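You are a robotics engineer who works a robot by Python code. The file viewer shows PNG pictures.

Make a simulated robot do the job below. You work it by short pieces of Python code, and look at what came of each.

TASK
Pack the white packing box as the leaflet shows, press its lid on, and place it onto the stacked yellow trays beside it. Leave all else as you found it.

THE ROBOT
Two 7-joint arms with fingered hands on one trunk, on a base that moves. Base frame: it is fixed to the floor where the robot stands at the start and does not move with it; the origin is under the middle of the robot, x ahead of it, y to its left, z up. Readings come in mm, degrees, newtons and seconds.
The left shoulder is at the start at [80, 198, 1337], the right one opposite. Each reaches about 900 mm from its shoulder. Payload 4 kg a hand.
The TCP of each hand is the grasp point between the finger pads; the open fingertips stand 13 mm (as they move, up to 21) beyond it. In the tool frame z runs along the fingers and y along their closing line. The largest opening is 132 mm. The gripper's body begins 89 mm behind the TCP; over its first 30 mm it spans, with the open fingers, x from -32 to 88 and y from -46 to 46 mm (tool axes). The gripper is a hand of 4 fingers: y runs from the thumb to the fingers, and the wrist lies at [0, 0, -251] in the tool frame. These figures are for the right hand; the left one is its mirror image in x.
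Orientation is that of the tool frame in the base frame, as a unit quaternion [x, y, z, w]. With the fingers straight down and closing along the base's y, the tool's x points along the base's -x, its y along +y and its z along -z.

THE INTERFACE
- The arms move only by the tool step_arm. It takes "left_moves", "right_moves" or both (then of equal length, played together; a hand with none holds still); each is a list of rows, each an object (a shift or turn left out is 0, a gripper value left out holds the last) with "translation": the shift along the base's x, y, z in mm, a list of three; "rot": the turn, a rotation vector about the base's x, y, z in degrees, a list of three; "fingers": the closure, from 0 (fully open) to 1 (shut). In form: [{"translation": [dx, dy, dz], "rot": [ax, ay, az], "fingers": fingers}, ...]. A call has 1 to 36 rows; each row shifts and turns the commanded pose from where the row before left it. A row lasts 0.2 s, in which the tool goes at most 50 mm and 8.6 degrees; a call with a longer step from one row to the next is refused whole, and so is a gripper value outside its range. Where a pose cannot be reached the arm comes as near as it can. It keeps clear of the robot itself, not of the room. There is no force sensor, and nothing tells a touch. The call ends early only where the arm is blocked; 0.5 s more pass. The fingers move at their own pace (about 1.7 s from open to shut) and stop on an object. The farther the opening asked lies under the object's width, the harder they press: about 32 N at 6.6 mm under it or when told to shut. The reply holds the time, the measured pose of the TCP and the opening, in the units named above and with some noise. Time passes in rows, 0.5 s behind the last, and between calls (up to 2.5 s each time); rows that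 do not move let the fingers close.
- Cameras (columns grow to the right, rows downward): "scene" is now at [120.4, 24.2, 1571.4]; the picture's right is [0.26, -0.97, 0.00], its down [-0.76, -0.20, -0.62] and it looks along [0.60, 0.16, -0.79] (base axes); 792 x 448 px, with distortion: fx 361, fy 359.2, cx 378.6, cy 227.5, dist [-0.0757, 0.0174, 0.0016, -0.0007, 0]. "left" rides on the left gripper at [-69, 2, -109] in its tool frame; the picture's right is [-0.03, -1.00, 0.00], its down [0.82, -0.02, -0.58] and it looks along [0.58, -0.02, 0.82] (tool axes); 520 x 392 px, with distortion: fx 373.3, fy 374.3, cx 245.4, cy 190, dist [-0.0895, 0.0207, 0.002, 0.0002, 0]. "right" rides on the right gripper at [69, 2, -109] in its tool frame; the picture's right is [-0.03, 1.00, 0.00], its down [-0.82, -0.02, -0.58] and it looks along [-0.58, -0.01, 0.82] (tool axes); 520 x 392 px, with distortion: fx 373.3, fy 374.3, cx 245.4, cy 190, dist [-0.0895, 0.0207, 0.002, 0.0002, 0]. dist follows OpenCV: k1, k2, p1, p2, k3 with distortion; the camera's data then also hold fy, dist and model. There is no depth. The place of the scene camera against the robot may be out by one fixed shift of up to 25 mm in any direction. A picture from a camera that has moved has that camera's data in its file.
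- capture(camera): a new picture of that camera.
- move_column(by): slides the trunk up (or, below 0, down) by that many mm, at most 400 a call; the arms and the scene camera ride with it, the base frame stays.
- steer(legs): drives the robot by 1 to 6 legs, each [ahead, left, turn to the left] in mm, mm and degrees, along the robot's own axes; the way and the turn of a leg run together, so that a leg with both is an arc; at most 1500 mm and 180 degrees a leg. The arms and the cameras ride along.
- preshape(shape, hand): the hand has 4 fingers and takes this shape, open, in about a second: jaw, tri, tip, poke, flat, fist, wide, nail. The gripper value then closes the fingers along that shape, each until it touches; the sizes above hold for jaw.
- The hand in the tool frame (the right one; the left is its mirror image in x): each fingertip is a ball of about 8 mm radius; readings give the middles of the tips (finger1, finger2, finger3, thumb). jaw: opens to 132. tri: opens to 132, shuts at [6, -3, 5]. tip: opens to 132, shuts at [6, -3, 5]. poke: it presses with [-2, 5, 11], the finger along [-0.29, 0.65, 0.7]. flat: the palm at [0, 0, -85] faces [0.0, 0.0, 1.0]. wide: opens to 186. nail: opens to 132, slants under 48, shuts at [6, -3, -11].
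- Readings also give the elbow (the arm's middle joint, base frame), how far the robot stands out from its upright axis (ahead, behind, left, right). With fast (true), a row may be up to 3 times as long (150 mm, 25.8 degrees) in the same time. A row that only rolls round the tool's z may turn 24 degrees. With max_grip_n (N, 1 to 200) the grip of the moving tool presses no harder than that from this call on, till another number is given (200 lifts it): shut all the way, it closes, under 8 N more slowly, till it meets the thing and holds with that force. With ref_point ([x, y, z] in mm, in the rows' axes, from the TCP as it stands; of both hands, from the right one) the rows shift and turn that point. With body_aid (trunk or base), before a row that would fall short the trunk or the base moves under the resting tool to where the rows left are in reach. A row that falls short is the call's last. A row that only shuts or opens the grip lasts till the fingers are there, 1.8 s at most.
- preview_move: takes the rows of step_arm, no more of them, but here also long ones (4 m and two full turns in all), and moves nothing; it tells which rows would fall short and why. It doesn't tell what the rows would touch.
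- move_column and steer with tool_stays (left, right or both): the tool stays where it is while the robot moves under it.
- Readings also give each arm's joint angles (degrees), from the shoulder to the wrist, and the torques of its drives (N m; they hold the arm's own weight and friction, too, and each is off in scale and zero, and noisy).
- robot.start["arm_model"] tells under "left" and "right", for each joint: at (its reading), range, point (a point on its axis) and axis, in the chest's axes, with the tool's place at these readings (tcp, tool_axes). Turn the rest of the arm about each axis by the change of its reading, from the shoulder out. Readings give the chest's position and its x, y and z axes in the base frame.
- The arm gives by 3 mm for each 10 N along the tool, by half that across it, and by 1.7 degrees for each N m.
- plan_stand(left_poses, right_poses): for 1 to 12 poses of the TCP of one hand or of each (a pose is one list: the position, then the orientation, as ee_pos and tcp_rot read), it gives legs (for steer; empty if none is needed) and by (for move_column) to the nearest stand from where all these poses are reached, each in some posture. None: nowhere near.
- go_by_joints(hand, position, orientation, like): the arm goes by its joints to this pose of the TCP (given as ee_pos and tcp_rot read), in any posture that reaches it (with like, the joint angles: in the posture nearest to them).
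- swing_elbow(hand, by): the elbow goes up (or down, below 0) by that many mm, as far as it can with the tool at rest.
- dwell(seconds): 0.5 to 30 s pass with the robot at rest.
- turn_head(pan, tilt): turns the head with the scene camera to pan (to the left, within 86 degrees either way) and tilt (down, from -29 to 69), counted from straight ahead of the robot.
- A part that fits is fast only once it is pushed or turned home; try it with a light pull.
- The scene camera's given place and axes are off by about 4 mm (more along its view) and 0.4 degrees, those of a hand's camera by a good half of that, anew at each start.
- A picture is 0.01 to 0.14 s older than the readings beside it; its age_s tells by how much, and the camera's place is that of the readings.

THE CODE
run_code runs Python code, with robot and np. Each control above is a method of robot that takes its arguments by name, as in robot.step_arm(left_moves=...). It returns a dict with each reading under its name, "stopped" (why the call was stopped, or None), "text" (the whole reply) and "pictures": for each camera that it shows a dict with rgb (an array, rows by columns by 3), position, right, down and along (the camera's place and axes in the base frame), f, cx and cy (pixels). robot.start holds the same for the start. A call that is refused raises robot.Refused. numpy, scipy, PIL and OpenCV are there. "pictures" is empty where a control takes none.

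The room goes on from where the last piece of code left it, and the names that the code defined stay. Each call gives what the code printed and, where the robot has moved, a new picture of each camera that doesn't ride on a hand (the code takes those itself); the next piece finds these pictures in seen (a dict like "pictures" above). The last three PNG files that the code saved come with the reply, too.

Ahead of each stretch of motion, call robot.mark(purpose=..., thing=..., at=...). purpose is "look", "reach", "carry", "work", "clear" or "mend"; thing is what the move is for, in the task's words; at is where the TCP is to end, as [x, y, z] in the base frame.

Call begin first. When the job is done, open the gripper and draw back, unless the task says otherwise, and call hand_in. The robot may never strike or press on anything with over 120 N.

Request:
begin()

```text
The code runs in /workdir/runs/start0.
clock: 0.0
left_ee_pos: [383.1, 308.3, 934.2]
left_tcp_rot: [0.001, 1.0, 0.001, 0.0]
left_grip_width: 132.2
left_shape: jaw
left_fingertips: [[-17.9, 73.7, 4.4], [17.9, 73.9, 5.5], [17.8, -74.4, 4.7], [-17.8, -74.4, 5.6]]
left_joint angles: [20.0, -41.3, 81.1, 71.9, 58.2, -145.7, 128.2]
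left_joint torques: [-1.1, 6.84, 10.57, 7.43, 0.07, -0.07, 0.0]
left_elbow: [103.1, 205.2, 1105.6]
right_ee_pos: [385.8, -45.6, 965.0]
right_tcp_rot: [0.0, 1.0, 0.0, 0.0]
right_grip_width: 131.8
right_shape: jaw
right_fingertips: [[18.0, 74.1, 4.3], [-17.6, 74.1, 5.1], [-18.2, -74.1, 4.7], [18.7, -74.4, 4.7]]
right_joint angles: [-26.3, -33.0, 78.7, 72.4, 105.8, 163.9, 42.2]
right_joint torques: [0.69, 10.29, 12.81, 4.93, -0.07, -0.04, 0.14]
right_elbow: [127.9, -173.0, 1106.9]
trunk travel left (down, up): [-747.0, 93.0]
robot x, y, heading: [-0.3, 0.8, 0.1]
stands out: [478.0, 275.0, 392.0, 314.0]
chest position: [1.5, 0.1, 1337.0]
chest axes: [[1.0, 0.0, -0.0012], [0.0, 1.0, -0.0005], [0.0012, 0.0005, 1.0]]
head pan, tilt: [14.8, 51.7]
at 0 s; pictures: scene
```

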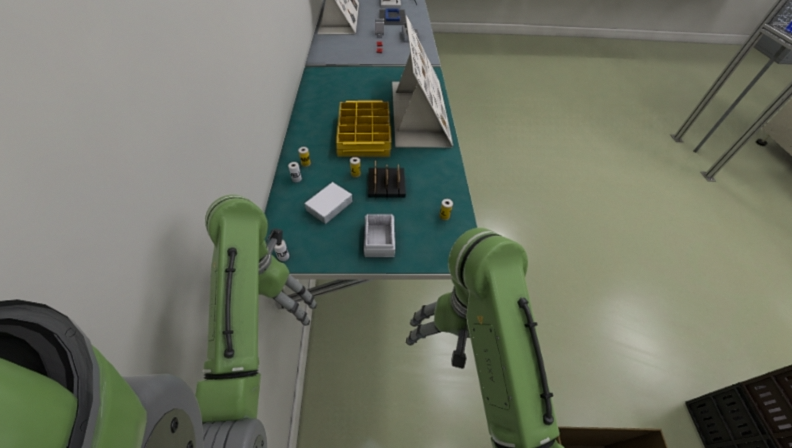

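```python
import numpy as np, cv2
from PIL import Image
print(robot.start.keys())
print(robot.start['arm_model'])
print([m for m in dir(robot) if not m.startswith('_')])
r = robot.capture(camera='scene')
p = r['pictures']['scene']
print({k:(v if k!='rgb' else v.shape) for k,v in p.items()})
Image.fromarray(p['rgb'][0:300,240:520]).resize((1120,1200),Image.BICUBIC).save('a.png')
for c in ['left','right']:
    q = robot.capture(camera=c)['pictures'][c]
    print({k:(v if k!='rgb' else v.shape) for k,v in q.items()})
    Image.fromarray(q['rgb']).resize((1040,784),Image.BICUBIC).save(c+'.png')
```

```text
dict_keys(['stopped', 'text', 'clock', 'left_ee_pos', 'left_tcp_rot', 'left_grip_width', 'left_shape', 'left_fingertips', 'left_joint angles', 'left_joint torques', 'left_elbow', 'right_ee_pos', 'right_tcp_rot', 'right_grip_width', 'right_shape', 'right_fingertips', 'right_joint angles', 'right_joint torques', 'right_elbow', 'trunk travel left (down, up)', 'robot x, y, heading', 'stands out', 'chest position', 'chest axes', 'head pan, tilt', 'pictures', 'arm_model'])
{'left': {'at': [20.0, -41.26, 81.14, 71.89, 58.22, -145.68, 128.22], 'range': [[-107.0, 107.0], [-66.0, 124.0], [-26.0, 95.0], [2.0, 147.0], [-164.0, 164.0], [-164.0, 164.0], [-172.0, 172.0]], 'point': [[78.3, 196.9, 100.4], [78.4, 196.9, 0.3], [-25.5, 159.1, -126.1], [101.8, 205.4, -231.7], [199.6, 241.0, -228.8], [380.6, 306.9, -151.6], [380.7, 307.1, -221.6]], 'axis': [[-0.0012, -0.0005, 1.0], [0.342, -0.9397, 0.0], [0.342, -0.9397, 0.0], [0.342, -0.9397, 0.0], [-0.8722, -0.3174, -0.3721], [-0.5376, -0.6811, 0.4971], [-0.0024, -0.0026, 1.0]], 'slides': [False, False, False, False, False, False, False], 'tcp': [381.2, 307.5, -402.9], 'tool_axes': [[-1.0, 0.0011, -0.0024], [0.0011, 1.0, 0.0026], [0.0024, 0.0026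, -1.0]]}, 'right': {'at': [-26.34, -32.99, 78.68, 72.39, 105.85, 163.86, 42.19], 'range': [[-107.0, 107.0], [-66.0, 124.0], [-26.0, 95.0], [2.0, 147.0], [-164.0, 164.0], [-164.0, 164.0], [-172.0, 172.0]], 'point': [[78.3, -198.2, 100.2], [78.4, -198.1, 0.1], [-3.3, -238.7, -140.8], [127.0, -174.1, -232.2], [219.4, -128.4, -217.9], [383.3, -47.2, -120.0], [383.5, -47.1, -190.0]], 'axis': [[0.0012, 0.0005, -1.0], [0.4437, -0.8962, 0.0001], [0.4437, -0.8962, 0.0001], [0.4437, -0.8962, 0.0001], [0.7901, 0.3912, 0.4718], [0.6426, 0.5819, -0.4985], [0.0016, 0.0011, -1.0]], 'slides': [False, False, False, False, False, False, False], 'tcp': [383.8, -46.9, -371.3], 'tool_axes': [[-1.0, 0.0003, -0.0016], [0.0003, 1.0, 0.0011], [0.0016, 0.0011, -1.0]]}}
['Refused', 'start']
{'position': array([ 120.4,   24.2, 1571.4]), 'right': array([ 2.557e-01, -9.668e-01,  1.000e-04]), 'down': array([-0.7594, -0.201 , -0.6188]), 'along': array([ 0.5983,  0.1581, -0.7855]), 'f': 361.0, 'cx': 378.6, 'cy': 227.5, 'fy': 359.2, 'dist': array([-0.0757,  0.0174,  0.0016, -0.0007,  0.    ]), 'model': 'radial', 'age_s': 0.05, 'rgb': (448, 792, 3)}
{'position': array([ 451.3,  310.4, 1042.3]), 'right': array([ 0.0251, -0.9997, -0.0021]), 'down': array([-0.8155, -0.0217,  0.5783]), 'along': array([-0.5781, -0.0128, -0.8158]), 'f': 373.3, 'cx': 245.4, 'cy': 190.0, 'fy': 374.3, 'dist': array([-0.0895,  0.0207,  0.002 ,  0.0002,  0.    ]), 'model': 'radial', 'age_s': 0.031, 'rgb': (392, 520, 3)}
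{'position': array([ 317. ,  -44.1, 1074.5]), 'right': array([ 2.530e-02,  9.997e-01, -9.000e-04]), 'down': array([ 0.8167, -0.0201,  0.5768]), 'along': array([ 0.5765, -0.0153, -0.8169]), 'f': 373.3, 'cx': 245.4, 'cy': 190.0, 'fy': 374.3, 'dist': array([-0.0895,  0.0207,  0.002 ,  0.0002,  0.    ]), 'model': 'radial', 'age_s': 0.054, 'rgb': (392, 520, 3)}
at 0 s; pictures: a.png, left.png, right.png
```

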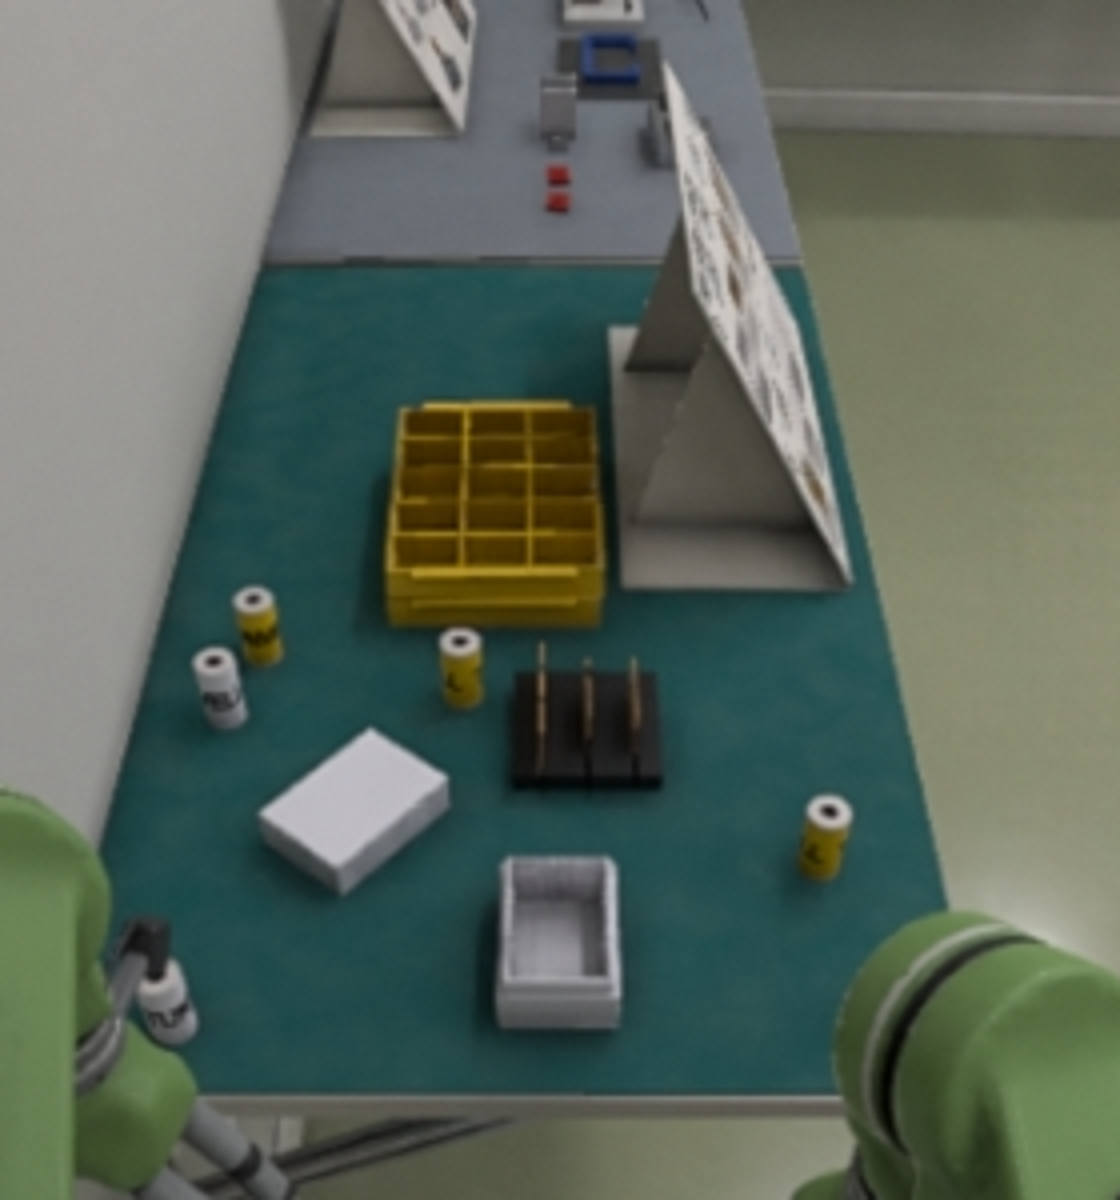

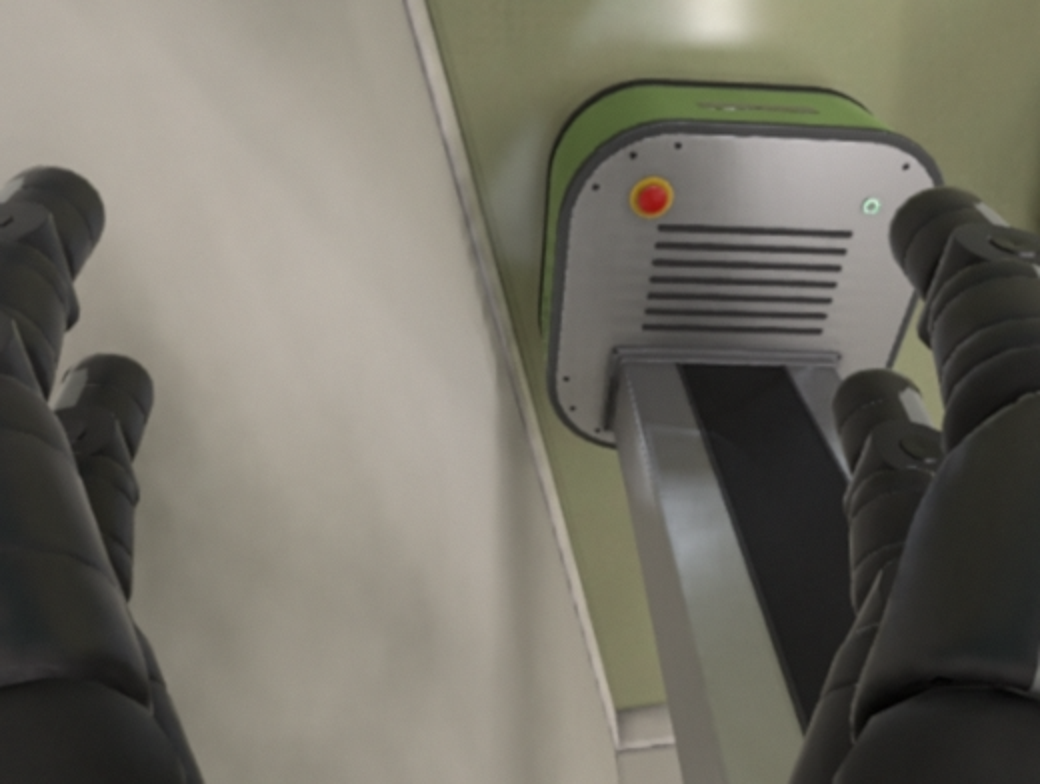

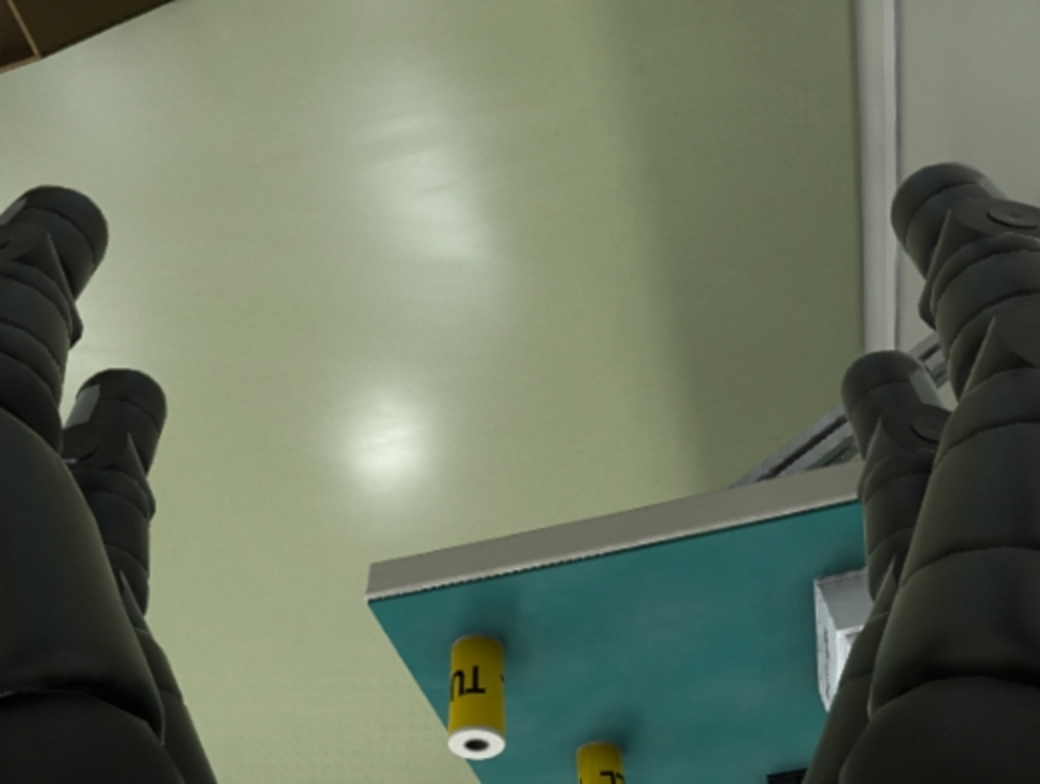

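```python
from scipy.spatial.transform import Rotation as R
def K(p): return np.array([[p['f'],0,p['cx']],[0,p['fy'],p['cy']],[0,0,1.]])
def Rm(p): return np.array([p['right'],p['down'],p['along']])
def ray(p,u,v):
    n = cv2.undistortPointsIter(np.array([[[u,v]]],float),K(p),np.array(p['dist']),None,None,(3,50,1e-9))[0,0]
    d = Rm(p).T@np.array([n[0],n[1],1]); return np.array(p['position'],float), d/np.linalg.norm(d)
def onz(p,u,v,z):
    o,d = ray(p,u,v); return o+d*(z-o[2])/d[2]
def proj(p,P):
    P=np.atleast_2d(np.array(P,float)); c=(P-p['position'])@Rm(p).T
    return cv2.projectPoints(c,np.zeros(3),np.zeros(3),K(p),np.array(p['dist']))[0][:,0,:]
def tri(obs):
    A=np.zeros((3,3));b=np.zeros(3)
    for p,u,v in obs:
        o,d=ray(p,u,v); M=np.eye(3)-np.outer(d,d); A+=M;b+=M@o
    X=np.linalg.solve(A,b)
    return X,[np.round(proj(p,X)[0]-[u,v],1) for p,u,v in obs]
def cap(c,n=1):
    ps=[robot.capture(camera=c)['pictures'][c] for i in range(n)]
    q=dict(ps[-1]); q['rgb']=np.mean([x['rgb'] for x in ps],0).round().astype(np.uint8)
    for k in ['position','right','down','along']: q[k]=np.mean([x[k] for x in ps],0)
    return q
def crop(p,x0,y0,x1,y1,s,name,grid=0,gamma=1.0):
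    im=p['rgb'][y0:y1,x0:x1]
    if gamma!=1: im=(255*(im/255.)**gamma).astype(np.uint8)
    im=cv2.resize(im,None,fx=s,fy=s,interpolation=cv2.INTER_CUBIC)
    if grid:
        for x in range((x0//grid+1)*grid,x1,grid):
            X=int((x-x0+.5)*s); cv2.line(im,(X,0),(X,8),(255,0,0),1); cv2.putText(im,str(x),(X-12,20),0,.4,(255,0,0),1)
        for y in range((y0//grid+1)*grid,y1,grid):
            Y=int((y-y0+.5)*s); cv2.line(im,(0,Y),(8,Y),(255,0,0),1); cv2.putText(im,str(y),(10,Y+4),0,.4,(255,0,0),1)
    Image.fromarray(im).save(name)
np.set_printoptions(precision=1,suppress=True)
S0=cap('scene',4); R0=cap('right',4)
# box near-left bottom corner etc
print(tri([(S0,444.8,219),(R0,299,372)]))
print(tri([(S0,394.5,256.5),(R0,407.5,289)]))
for z in (750,800,850):
    print(z,[onz(S0,u,v,z) for u,v in [(290,274),(450,274),(478,230),(441,66),(305,66),(380,256)]], onz(R0,184,300,z))
crop(S0,0,0,792,448,2,'a.png',50)
```

```text
(array([748.8,   9.5, 841.6]), [array([ 0.2, -0. ]), array([ 0.4, -0.1])])
(array([605.5, 109.8, 835.8]), [array([ 1. , -0.7]), array([ 2.1, -2. ])])
750 [array([534.5, 375.5, 750. ]), array([642.6, -32.8, 750. ]), array([811. , -91.4, 750. ]), array([1744.3,  154.8,  750. ]), array([1583.9,  763. ,  750. ]), array([650.9, 160.4, 750. ])] [ 726.1 -138.2  750. ]
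800 [array([509.3, 354.2, 800. ]), array([610.8, -29.3, 800. ]), array([768.9, -84.4, 800. ]), array([1645.5,  146.9,  800. ]), array([1494.8,  718. ,  800. ]), array([618.6, 152.1, 800. ])] [ 663.1 -123.7  800. ]
850 [array([484.1, 332.8, 850. ]), array([579. , -25.8, 850. ]), array([726.9, -77.3, 850. ]), array([1546.6,  138.9,  850. ]), array([1405.7,  673. ,  850. ]), array([586.3, 143.8, 850. ])] [ 600.1 -109.2  850. ]
at 0 s; pictures: a.png
```

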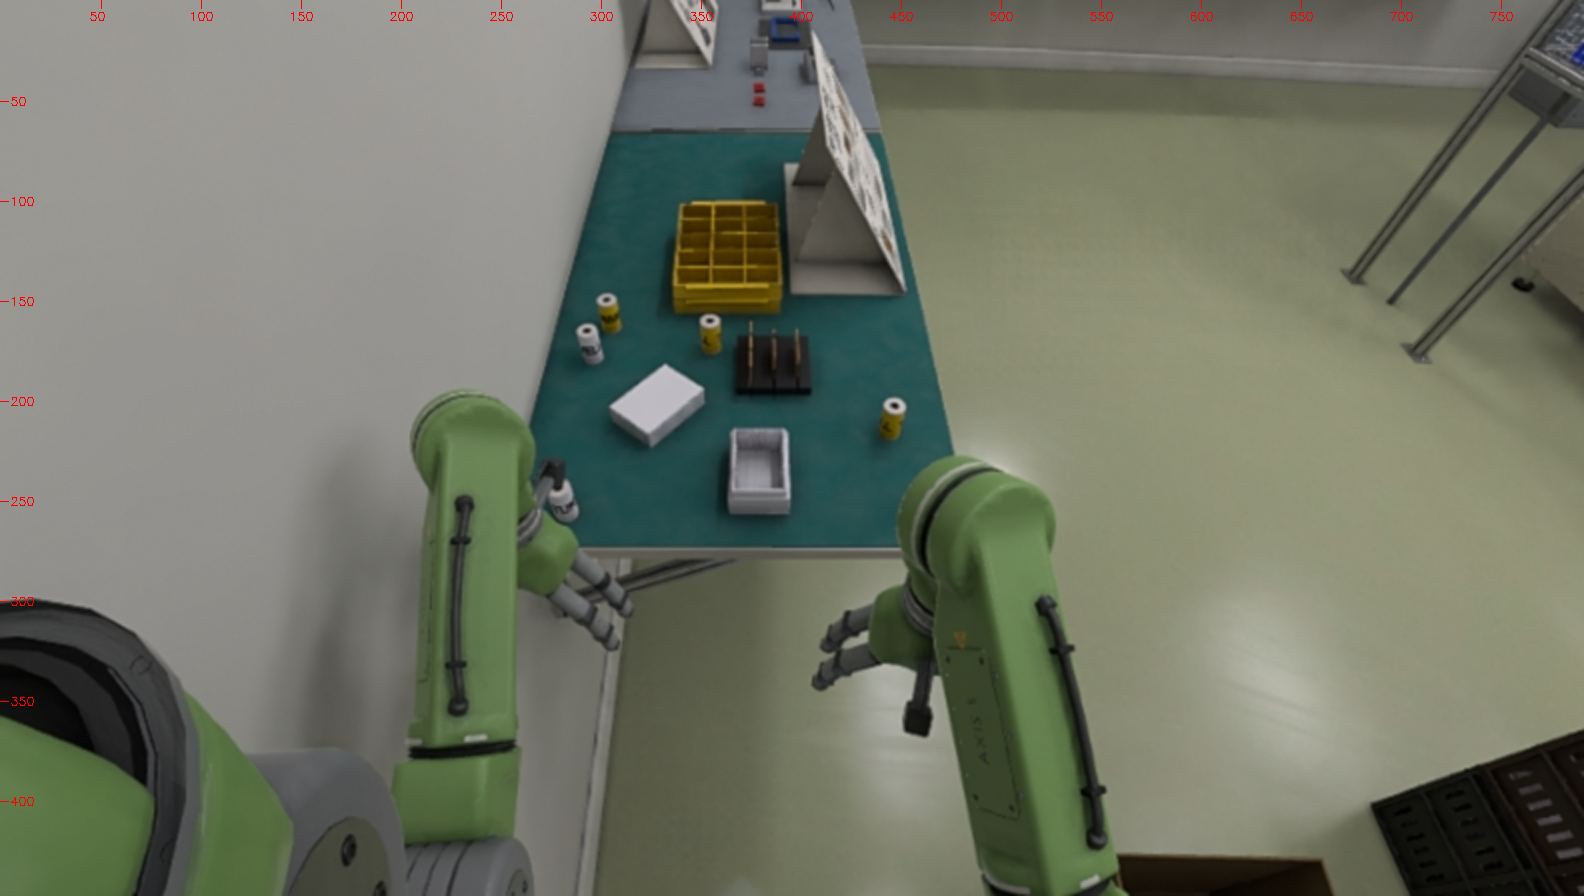

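```python
robot.mark(purpose='look',thing='floor on the way to the leaflet',at=[386,-46,965])
r=robot.turn_head(pan=-55,tilt=55)
print(r['text'])
S1=cap('scene',2)
crop(S1,0,0,792,448,2,'a.png',50)
```

```text
clock: 1.8
left_ee_pos: [383.3, 308.4, 934.5]
left_tcp_rot: [0.001, 1.0, 0.001, -0.001]
left_grip_width: 132.2
left_shape: jaw
left_fingertips: [[-17.9, 73.7, 4.4], [17.9, 73.9, 5.5], [17.8, -74.4, 4.7], [-17.8, -74.4, 5.6]]
left_joint angles: [20.0, -41.2, 81.3, 71.7, 58.3, -145.8, 128.3]
left_joint torques: [-0.89, 6.67, 10.41, 7.87, 0.14, -0.05, -0.02]
left_elbow: [107.6, 205.8, 1104.6]
right_ee_pos: [386.0, -45.8, 964.9]
right_tcp_rot: [0.0, 1.0, 0.0, 0.0]
right_grip_width: 131.8
right_shape: jaw
right_fingertips: [[18.0, 74.1, 4.3], [-17.6, 74.1, 5.1], [-18.2, -74.1, 4.7], [18.7, -74.4, 4.7]]
right_joint angles: [-26.3, -33.0, 78.8, 72.2, 105.8, 163.9, 42.1]
right_joint torques: [0.91, 9.91, 13.2, 5.37, -0.01, 0.02, 0.16]
right_elbow: [131.2, -173.6, 1106.7]
trunk travel left (down, up): [-747.0, 93.0]
robot x, y, heading: [-0.3, 0.8, 0.1]
stands out: [478.0, 275.0, 392.0, 314.0]
chest position: [1.5, 0.1, 1337.0]
chest axes: [[1.0, 0.0, -0.0012], [0.0, 1.0, -0.0004], [0.0012, 0.0004, 1.0]]
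head pan, tilt: [-55.0, 55.0]
at 2 s; pictures: scene, a.png
```

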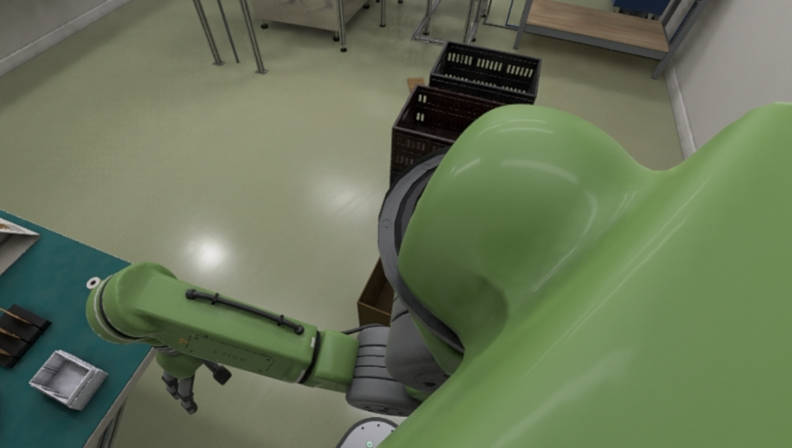

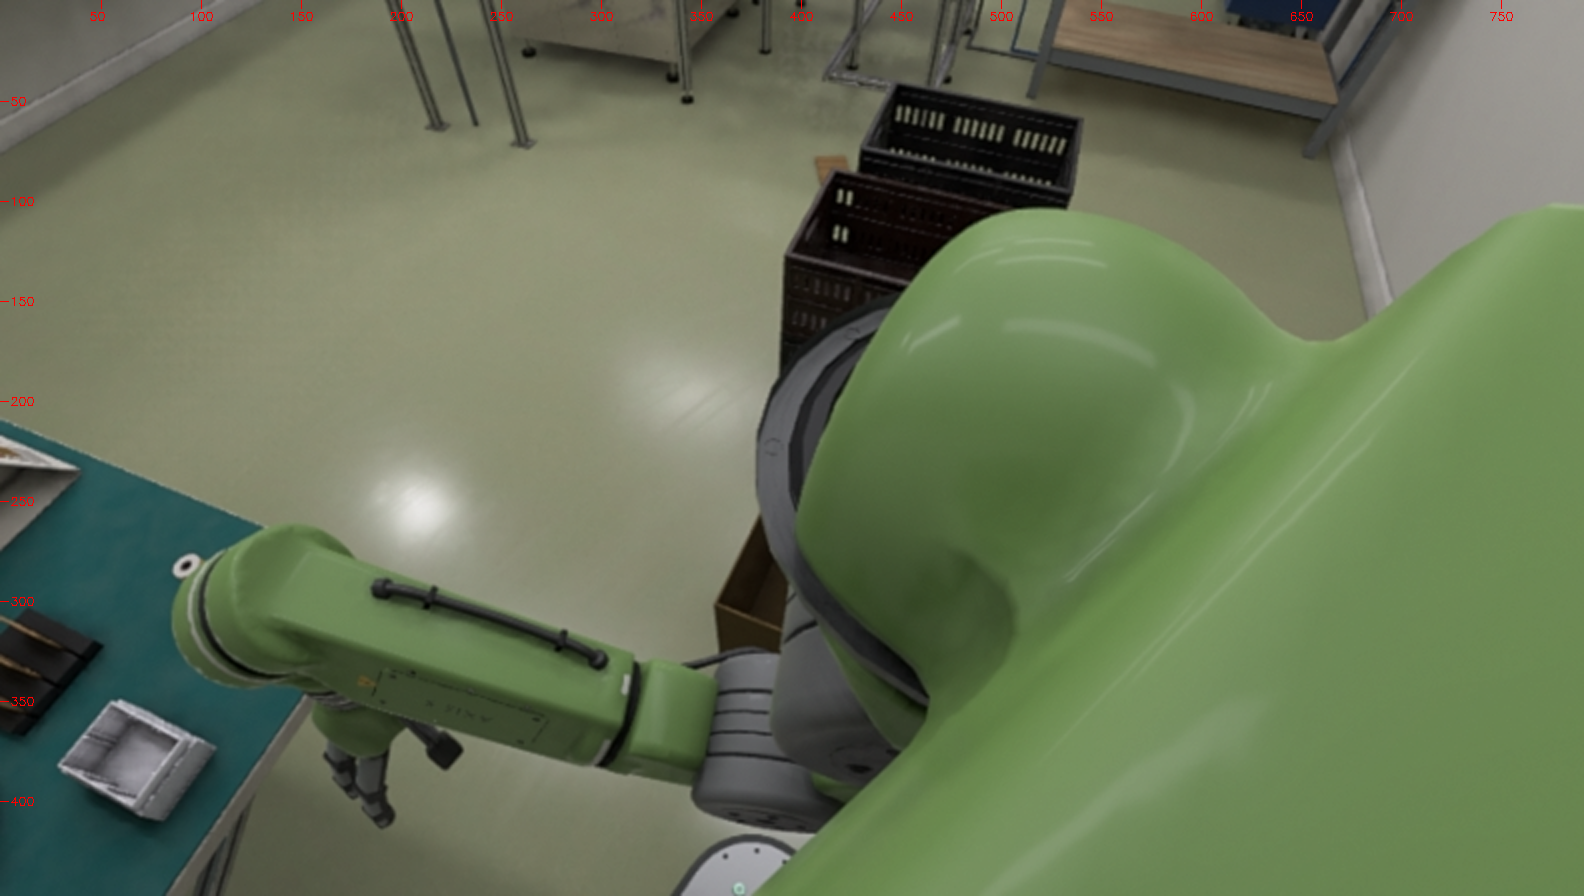

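```python
th=np.radians(14.8); U=np.array([np.cos(th),np.sin(th),0]); W=np.array([-np.sin(th),np.cos(th),0])
def uw(P): P=np.array(P); return np.array([P@U,P@W,P[2]])
for z in (0,200,300,400):
    print('z',z,'carton S1',onz(S1,358,301,z),onz(S1,380,259,z),'S0',onz(S0,661,430,z),onz(S0,560,427,z),'R0',onz(R0,20,29,z),onz(R0,87,0,z))
print('crate foot',onz(S0,686,402,0),onz(S0,792,365,0),onz(S1,390,190,0))
for z in (400,600,700): print('crate top',onz(S1,392,127,z),onz(S1,417,86,z))
print('rack legs',onz(S0,708,176,0),onz(S0,676,138,0),onz(S1,261,72,0))
print('wall',uw(onz(S0,313,290,0)),uw(onz(S0,296,440,0)))
print('back wall',uw(onz(S1,668,80,0)),uw(onz(S1,686,155,0)))
print('leaflet base',[uw(onz(S0,u,v,840)) for u,v in [(452,146),(395,146),(392,82)]])
print(tri([(S0,452.5,145.5),(S1,39,234)]))
crop(S0,500,340,792,448,5,'a.png',50,0.6)
crop(S1,320,200,460,448,5,'b.png',50,0.6)
crop(S1,0,200,200,448,5,'c.png',50,0.8)
```

```text
z 0 carton S1 [ 547.3 -572.5    0. ] [ 592.6 -816.3    0. ] S0 [  606.4 -1019.1     0. ] [ 525.1 -613.3    0. ] R0 [ 506.4 -683.     0. ] [ 443.9 -471.9    0. ]
z 200 carton S1 [ 487.8 -508.4  200. ] [ 527.4 -721.1  200. ] S0 [ 544.6 -886.3  200. ] [ 473.6 -532.2  200. ] R0 [ 471.2 -564.1  200. ] [ 420.3 -392.2  200. ]
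z 300 carton S1 [ 458.1 -476.4  300. ] [ 494.8 -673.5  300. ] S0 [ 513.6 -819.9  300. ] [ 447.9 -491.6  300. ] R0 [ 453.5 -504.6  300. ] [ 408.5 -352.4  300. ]
z 400 carton S1 [ 428.4 -444.4  400. ] [ 462.2 -625.9  400. ] S0 [ 482.7 -753.5  400. ] [ 422.1 -451.   400. ] R0 [ 435.9 -445.2  400. ] [ 396.7 -312.6  400. ]
crate foot [  744.7 -1147.4     0. ] [ 1031.2 -1679.5     0. ] [  806.5 -1223.6    -0. ]
crate top [  844.4 -1278.9   400. ] [  927.3 -1653.9   400. ]
crate top [  713.7 -1071.7   600. ] [  782.3 -1382.4   600. ]
crate top [ 648.3 -968.1  700. ] [  709.8 -1246.7   700. ]
rack legs [ 2313.7 -1680.8     0. ] [ 2702.5 -1568.5     0. ] [ 2324.6 -1669.5     0. ]
wall [969.6 313.3  -0. ] [314.6 310.1   0. ]
back wall [-1258.4 -3314.2     0. ] [-1263.7 -2376.2     0. ]
leaflet base [array([1029.9, -240.2,  840. ]), array([1028.4,  -59.1,  840. ]), array([1419.3,  -59.1,  840. ])]
(array([1056.1,   27.8,  848.7]), [array([ 0.9, -1.3]), array([0.9, 1.7])])
at 2 s; pictures: a.png, b.png, c.png
```

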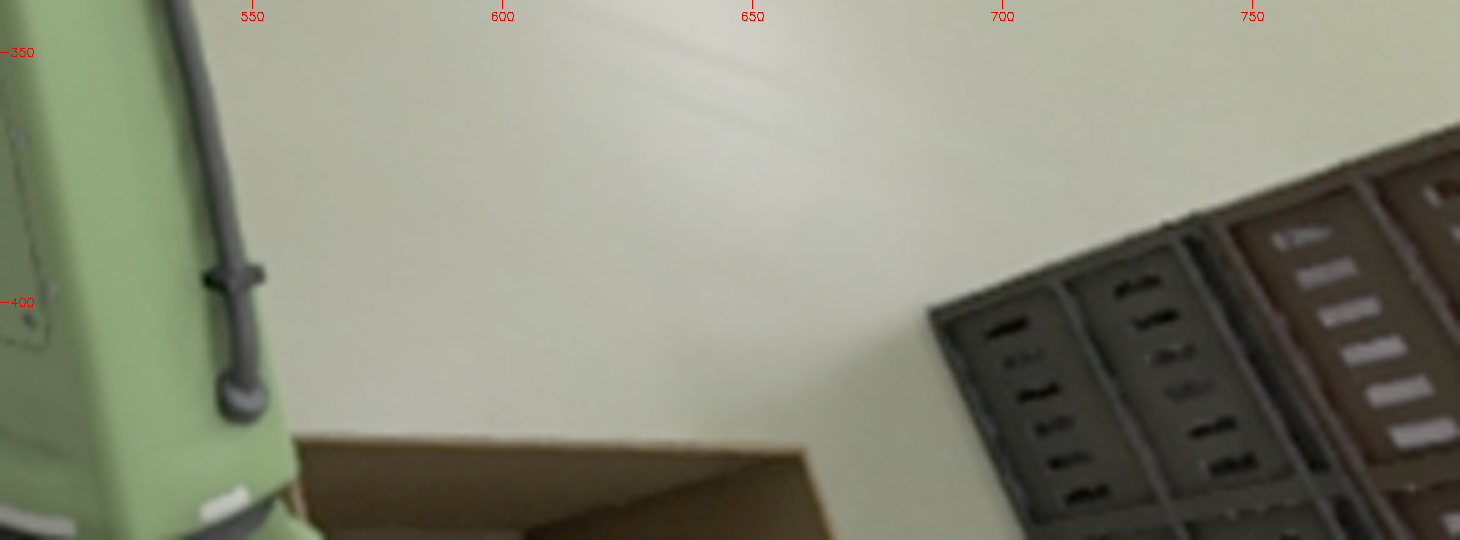

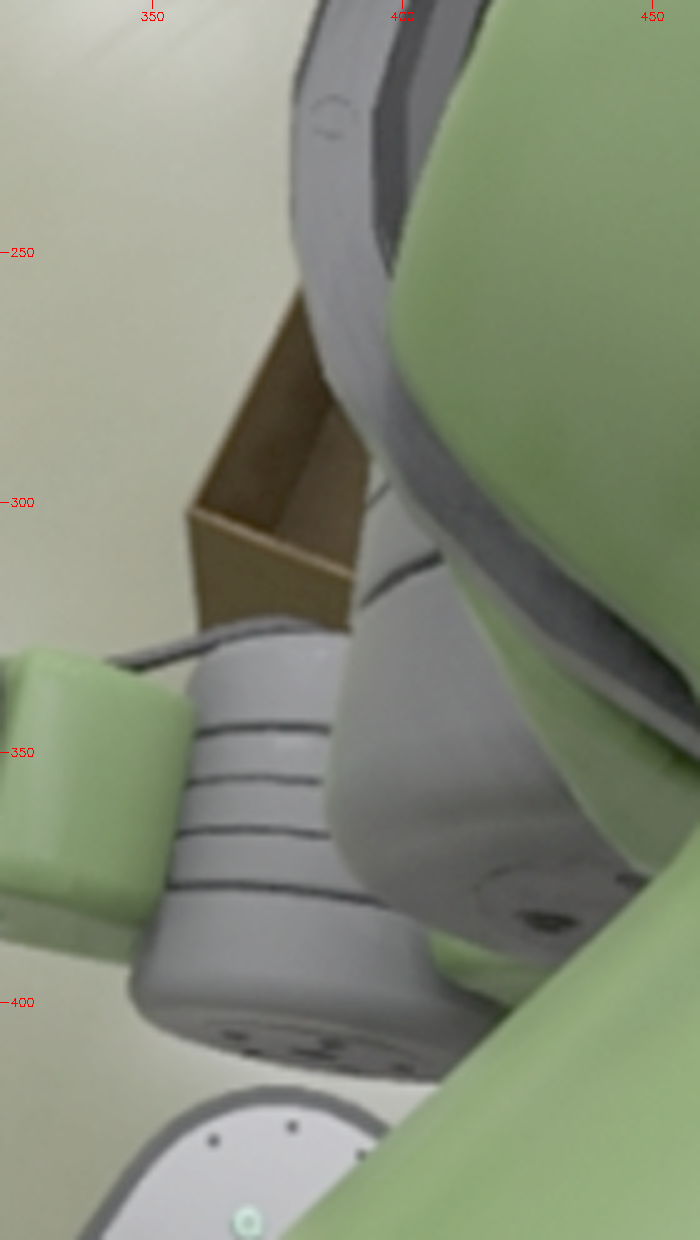

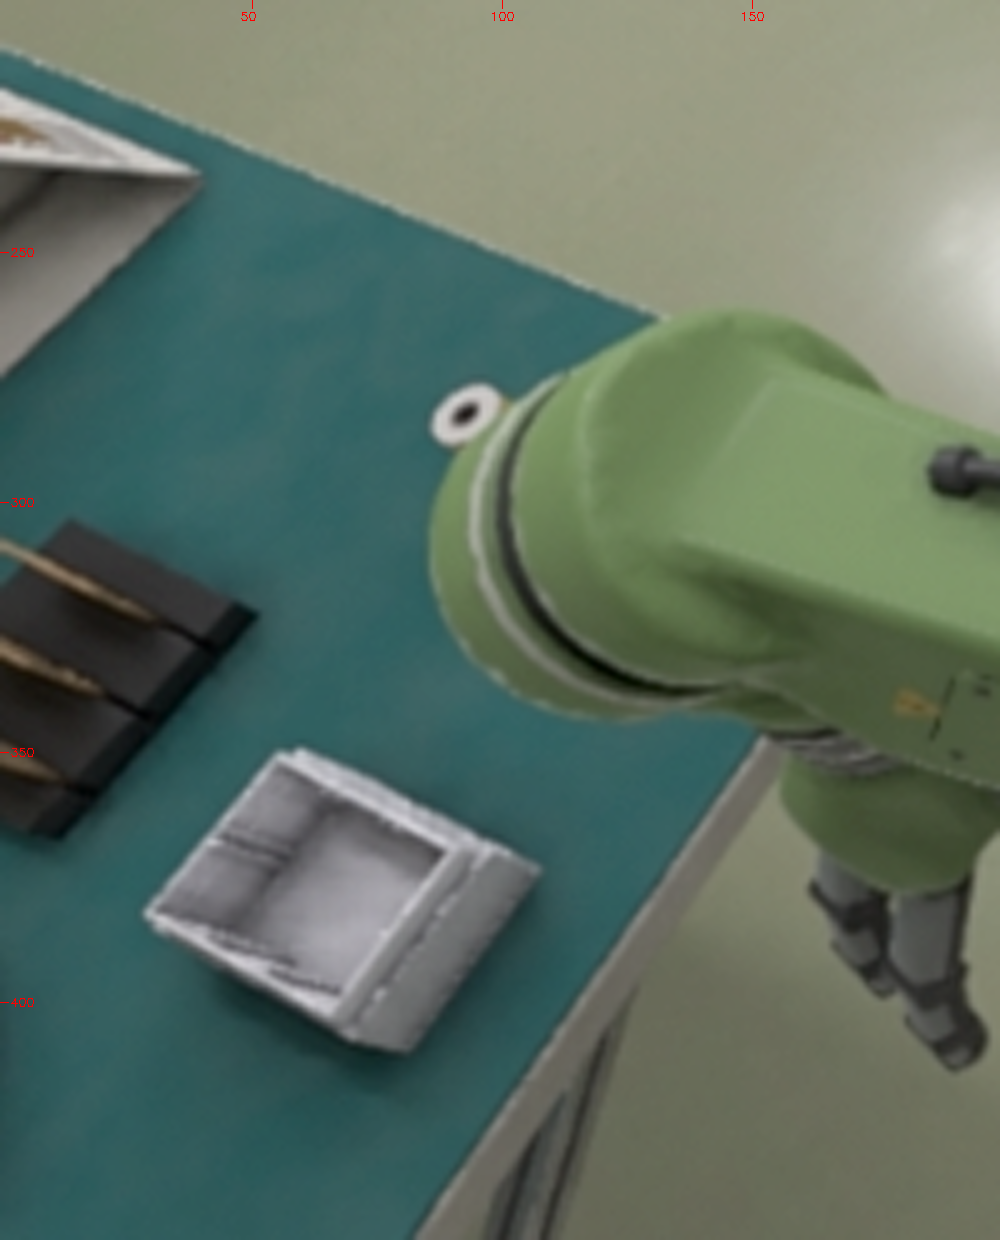

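```python
L0=cap('left',4)
for z in (200,250,300,350):
    print(z,'front',onz(L0,370,62,z),'left',onz(L0,276,150,z),'col',onz(L0,308,178,z),onz(L0,418,180,z),'floor',onz(L0,365,42,0))
print('skirting',uw(onz(L0,216,0,0)),uw(onz(L0,308,355,0)))
crop(S0,250,255,400,340,8,'a.png',10,0.6)
crop(R0,340,140,520,300,6,'b.png',20,0.6)
crop(S0,260,90,480,280,6,'c.png',20,0.8)
for nm,(u,v) in dict(y1=(303.5,149.5),w1=(293.5,165),y2=(354.7,160),y3=(447,202.5),w2=(279,243)).items():
    print(nm,uw(onz(S0,u,v,902)))
print('y0',uw(onz(R0,238,371,902)),uw(onz(R0,238,323,840)))
print('tray',[uw(onz(S0,u,v,z)) for u,v,z in [(337,155.5,840),(390,155.5,840),(337,141.5,900),(391,141.5,900),(340,101.5,900),(389,101.5,900)]])
```

```text
200 front [215.5  23.8 200. ] left [-18.7 221.3 200. ] col [-102.6  128.2  200. ] [-100.  -179.2  200. ] floor [213.3 -19.5   0. ]
250 front [229.5  40.9 250. ] left [  9.2 226.6 250. ] col [-69.7 139.  250. ] [ -67.3 -150.1  250. ] floor [213.3 -19.5   0. ]
300 front [243.5  57.9 300. ] left [ 37.1 231.9 300. ] col [-36.8 149.8 300. ] [ -34.6 -121.1  300. ] floor [213.3 -19.5   0. ]
350 front [257.6  74.9 350. ] left [ 65.  237.2 350. ] col [ -3.9 160.7 350. ] [ -1.8 -92.  350. ] floor [213.3 -19.5   0. ]
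skirting [393.8 293.3   0. ] [-1281.7   284.6     0. ]
y1 [936.8 208.5 902. ]
w1 [870.5 227.3 902. ]
y2 [890.3  59.2 902. ]
y3 [ 730.3 -178.8  902. ]
w2 [604.5 221.2 902. ]
y0 [ 597.5 -218.7  902. ] [ 613.9 -224.7  840. ]
tray [array([982.6, 120.8, 840. ]), array([982.4, -42.4, 840. ]), array([975.1, 115. , 900. ]), array([974.9, -43.7, 900. ]), array([1187.6,  121. ,  900. ]), array([1187.2,  -41.8,  900. ])]
at 2 s; pictures: a.png, b.png, c.png
```

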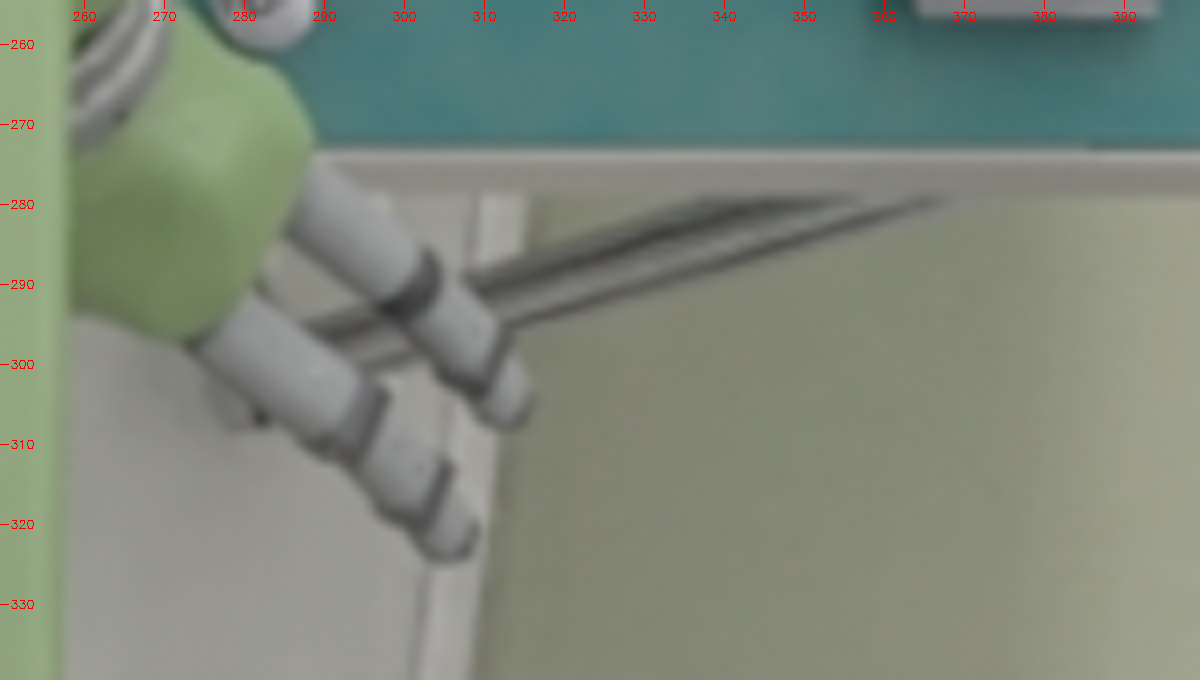

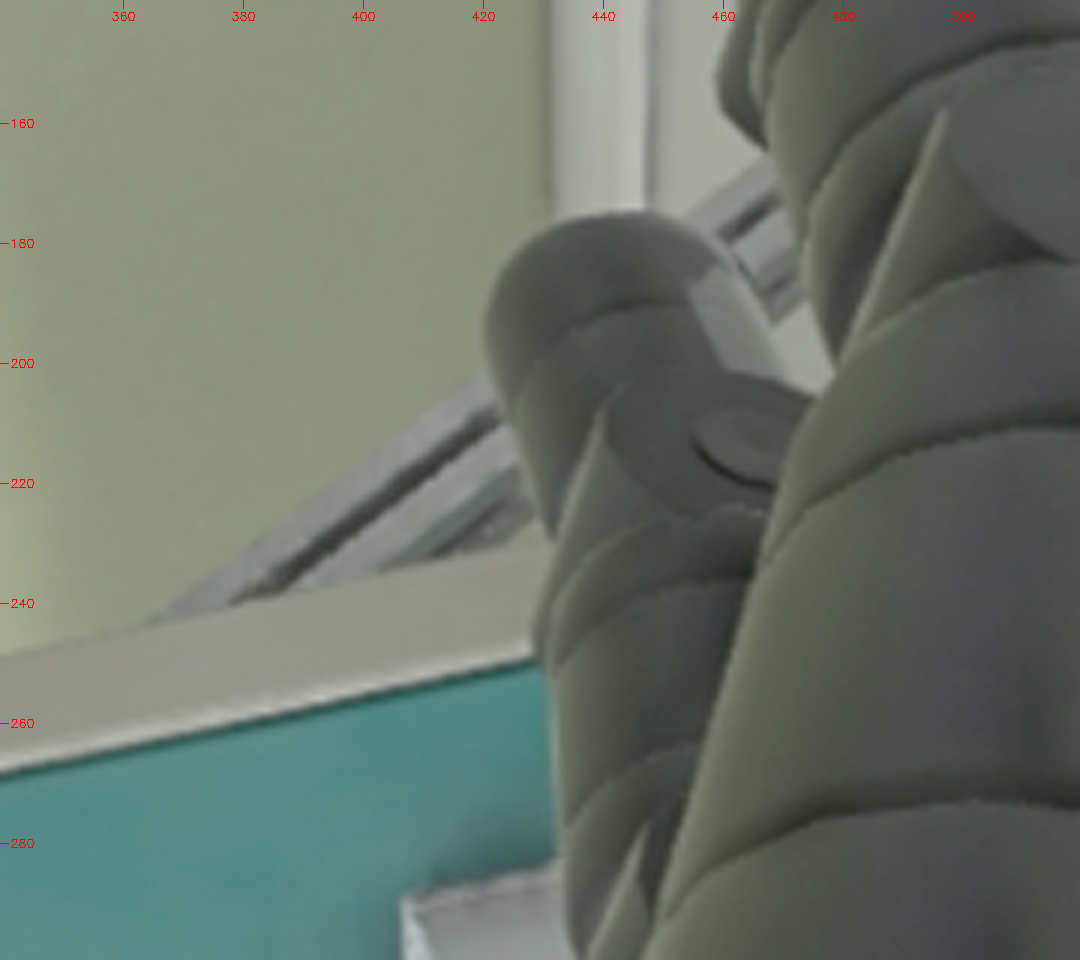

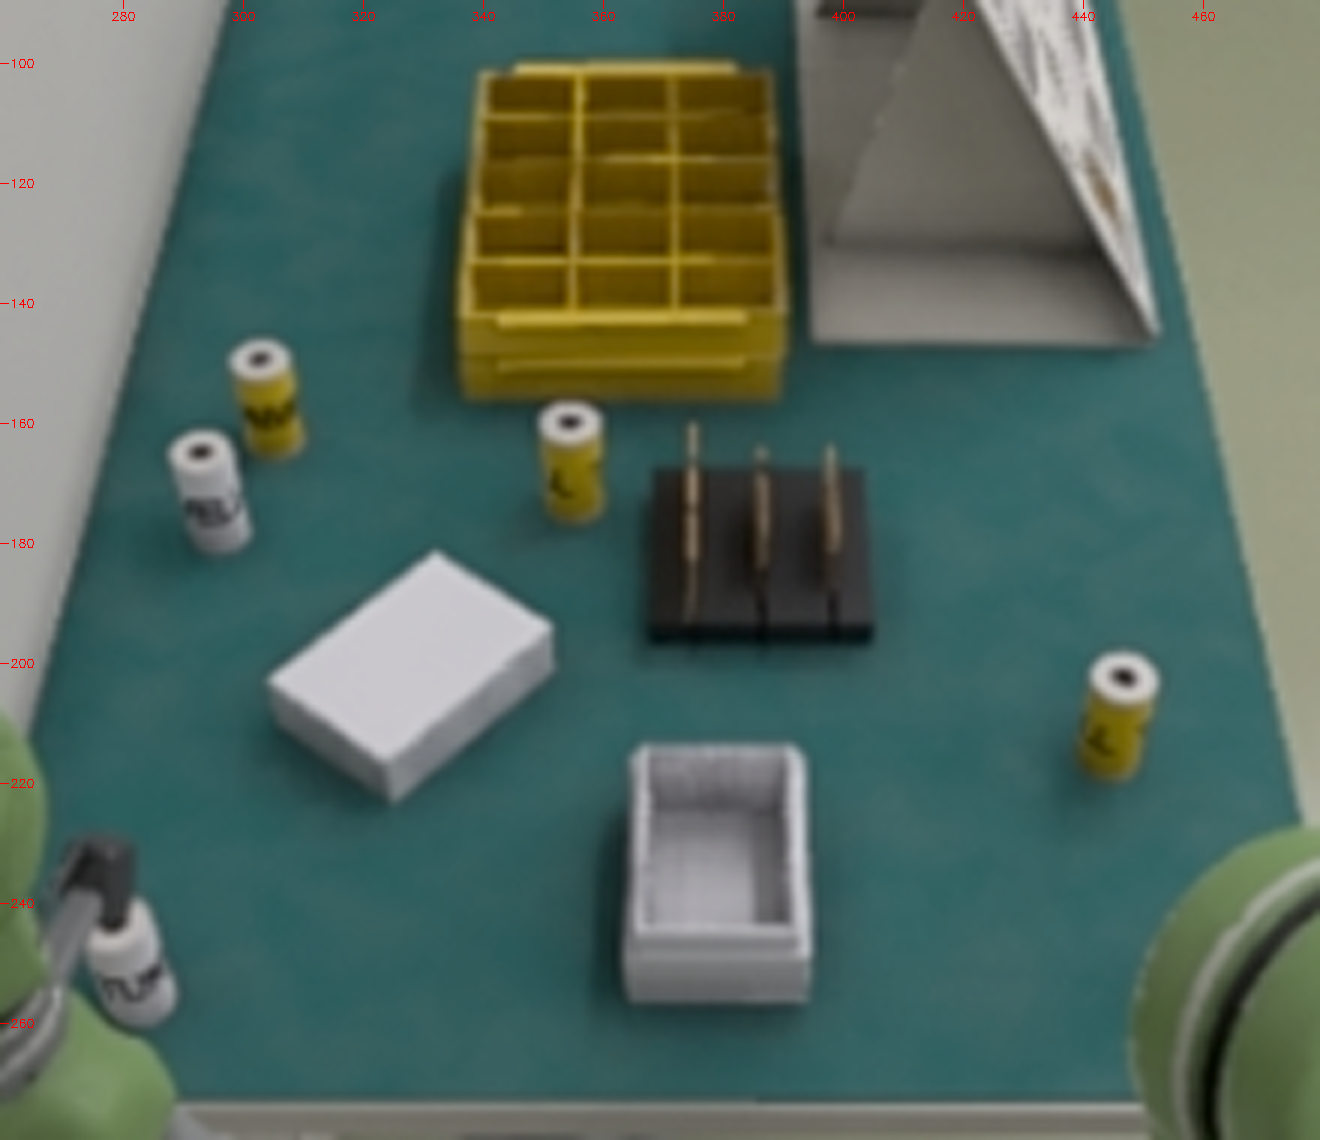

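```python
Z=np.array([0,0,1.])
def B(u,w,z): return u*U+w*W+z*Z
def onu(p,a,b,uu):
    o,d=ray(p,a,b); return o+d*(uu-o@U)/(d@U)
print('leaflet top near/far',uw(onu(S0,413.5,74,1030)),uw(onu(S0,406,15,1419)))
def onw(p,a,b,ww):
    o,d=ray(p,a,b); return o+d*(ww-o@W)/(d@W)
print('brace foot',uw(onw(S0,280,307,300)))
ST=dict(r)
def upd(r):
    for k,v in r.items():
        if k not in('pictures',): ST[k]=v
    return r
def pose(h): return np.array(ST[h+'_ee_pos'],float), R.from_quat(ST[h+'_tcp_rot'])
DOWN=R.from_quat([0,1,0,0])
def ori(yaw,tilt=0,roll=0):
    # yaw about z relative to the bench axis; tilt swings the fingers forward; roll about the forward axis
    return R.from_euler('z',14.8+yaw,degrees=True)*R.from_euler('y',-tilt,degrees=True)*R.from_euler('x',roll,degrees=True)*DOWN
def dense(p0,r0,wps,blend=30):
    # polyline with rounded corners -> dense samples of position, rotation, waypoint index
    P=[np.array(p0,float)]+[np.array(w[0],float) for w in wps]; Rs=[r0]+[w[1] for w in wps]
    n=len(P)-1; L=[max(np.linalg.norm(P[i+1]-P[i]),np.degrees((Rs[i+1]*Rs[i].inv()).magnitude())*5.8,1e-6) for i in range(n)]
    cum=np.r_[0,np.cumsum(L)]
    def lin(s):
        i=min(np.searchsorted(cum,s,side='right')-1,n-1); t=(s-cum[i])/L[i]
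        return P[i]+(P[i+1]-P[i])*t, R.from_rotvec((Rs[i+1]*Rs[i].inv()).as_rotvec()*t)*Rs[i], i+t
    def at(s):
        p,r_,k=lin(s)
        for j in range(1,n):
            b=min(blend,L[j-1]/2,L[j]/2)
            if abs(s-cum[j])<b:
                t=(s-cum[j]+b)/(2*b); a,ra,_=lin(cum[j]-b); c,rc,_=lin(cum[j]+b)
                p=(1-t)**2*a+2*t*(1-t)*P[j]+t*t*c
                va=(ra*Rs[j].inv()).as_rotvec(); vc=(rc*Rs[j].inv()).as_rotvec()
                r_=R.from_rotvec((1-t)**2*va+t*t*vc)*Rs[j]
        return p,r_,k
    return at,cum[-1]
def mkrows(h,wps,step=40,n=None,f0=None,f1=None,blend=30,start=None,ease=True):
    p0,r0=start if start is not None else pose(h)
    at,Lt=dense(p0,r0,wps,blend)
    if n is None: n=max(1,int(np.ceil(Lt/step))+(2 if ease and Lt>step else 0))
    wgt=np.ones(n)
    if ease and n>=4: wgt[0]=wgt[-1]=.35; wgt[1]=wgt[-2]=.75
    s=np.cumsum(wgt)/wgt.sum()*Lt
    rows=[];pp,pr=p0,r0
    for i,si in enumerate(s):
        p,r_,k=at(min(si,Lt))
        row={'translation':[float(x) for x in p-pp],'rot':[float(x) for x in np.degrees((r_*pr.inv()).as_rotvec())]}
        if f1 is not None: row['fingers']=float(f1 if f0 is None else f0+(f1-f0)*min(1,(i+1)/max(1,n*0.7)))
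        rows.append(row);pp,pr=p,r_
    return rows
def show(r,hands=('left','right')):
    upd(r); print('t',r.get('clock'),'stopped',r.get('stopped'))
    for h in hands:
        p,q=pose(h); M=q.as_matrix()
        print(h,'uwz',uw(p),'z-axis',np.round(uw(M[:,2]),3).tolist(),'y-axis',np.round(uw(M[:,1]),3).tolist(),'grip',ST[h+'_grip_width'],'J',ST[h+'_joint angles'],'elbow',uw(ST[h+'_elbow']))
    print('base',ST['robot x, y, heading'],'chest',uw(ST['chest position']),'out',ST['stands out'])
# look pose relative to the robot (stand at u=290,w=-120)
Rrel=R.from_euler('z',50,degrees=True)*R.from_euler('y',-30,degrees=True)*DOWN
Prel=np.array([1010-290,-410+120,1120.])
rr=mkrows('right',[(Prel,Rrel)])
lr=mkrows('left',[(np.array([300,240,1030.]),DOWN)],n=len(rr))
print(len(rr)); print(robot.preview_move(left_moves=lr,right_moves=rr)['text'])
```

```text
leaflet top near/far [1030.  -100.2 1083.2] [1419.   -99.7 1089. ]
brace foot [618.  300.  540.1]
14
left hand would fall short: row 4, 5, 6, 7, 8, 9, 10, 11, 12, 13, 14 (row 4: the arm would meet the robot's body; short by 11.0 mm and 0.0 degrees; no clear posture reaches the last pose from here; it does with the base -200.0 mm ahead and 0.0 to the left; it does with the tool turned by [11.0, -11.0, 0.0] degrees about the base axes; with body_aid the robot looks for a place from which the rows are in reach)
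left fingertips at the last pose, as now bent (base frame): [[317.0, 314.0, 1024.0], [281.0, 314.0, 1024.0], [281.0, 166.0, 1024.0], [317.0, 166.0, 1024.0]]
right fingertips at the last pose, as now bent (base frame): [[654.0, -253.0, 1107.0], [674.0, -229.0, 1125.0], [787.0, -324.0, 1125.0], [767.0, -348.0, 1107.0]]
at 2 s; pictures: scene
```

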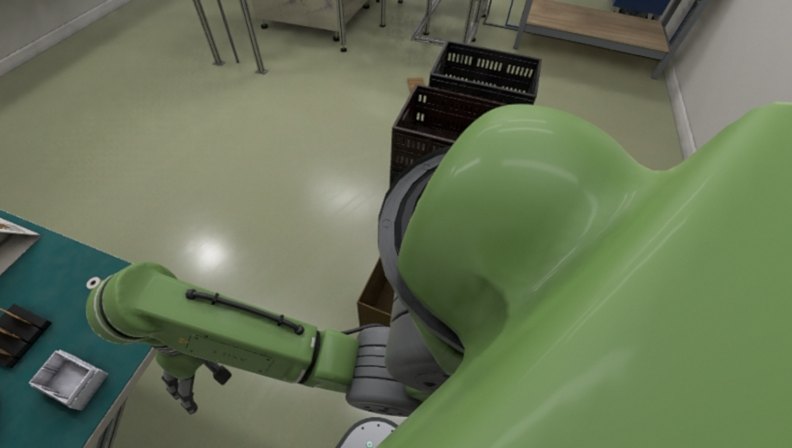

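```python
def prev(**k):
    t=robot.preview_move(**k)['text']; print('\n'.join(l for l in t.split('\n') if 'fingertips' not in l) or 'ok')
for Pl in ([400,280,1000],[420,260,1010],[400,260,990]):
    lr=mkrows('left',[(np.array(Pl,float),DOWN)],n=14); print(Pl); prev(left_moves=lr)
for Pr,yaw,tilt in (([770,-300,1110],45,32),([790,-320,1110],45,35),([750,-320,1110],45,35)):
    Rrel=R.from_euler('z',yaw,degrees=True)*R.from_euler('y',-tilt,degrees=True)*DOWN
    rr=mkrows('right',[(np.array(Pr,float),Rrel)]); print(Pr,len(rr)); prev(right_moves=rr)
```

```text
[400, 280, 1000]
left hand would fall short: row 12, 13 (row 12: the arm would meet the robot's body; short by 4.0 mm and 0.0 degrees; the last pose is in reach with the trunk moved by 50.0 mm; with body_aid the robot looks for a place from which the rows are in reach)
[420, 260, 1010]
left hand would fall short: row 14 (row 14: joint 3, 6 at its end (1 is at the shoulder); short by 4.0 mm and 0.0 degrees; the last pose is in reach with the trunk moved by 50.0 mm; with body_aid the robot looks for a place from which the rows are in reach)
[400, 260, 990]
left hand would fall short: row 10, 13 (row 10: the arm would meet the robot's body; short by 6.0 mm and 0.0 degrees; the last pose is in reach with the trunk moved by 50.0 mm; with body_aid the robot looks for a place from which the rows are in reach)
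[770, -300, 1110] 15
right hand would fall short: row 14, 15 (row 14: joint 5 at its end (1 is at the shoulder); short by 10.0 mm and 1.0 degrees; another posture of the arm reaches the last pose; with body_aid the robot looks for a place from which the rows are in reach)
[790, -320, 1110] 15
right hand would fall short: row 13, 14, 15 (row 13: joint 5 at its end (1 is at the shoulder); short by 14.0 mm and 1.0 degrees; another posture of the arm reaches the last pose; with body_aid the robot looks for a place from which the rows are in reach)
[750, -320, 1110] 14
right hand would fall short: row 13, 14 (row 13: joint 5 at its end (1 is at the shoulder); short by 14.0 mm and 2.0 degrees; another posture of the arm reaches the last pose; with body_aid the robot looks for a place from which the rows are in reach)
at 2 s; pictures: scene
```

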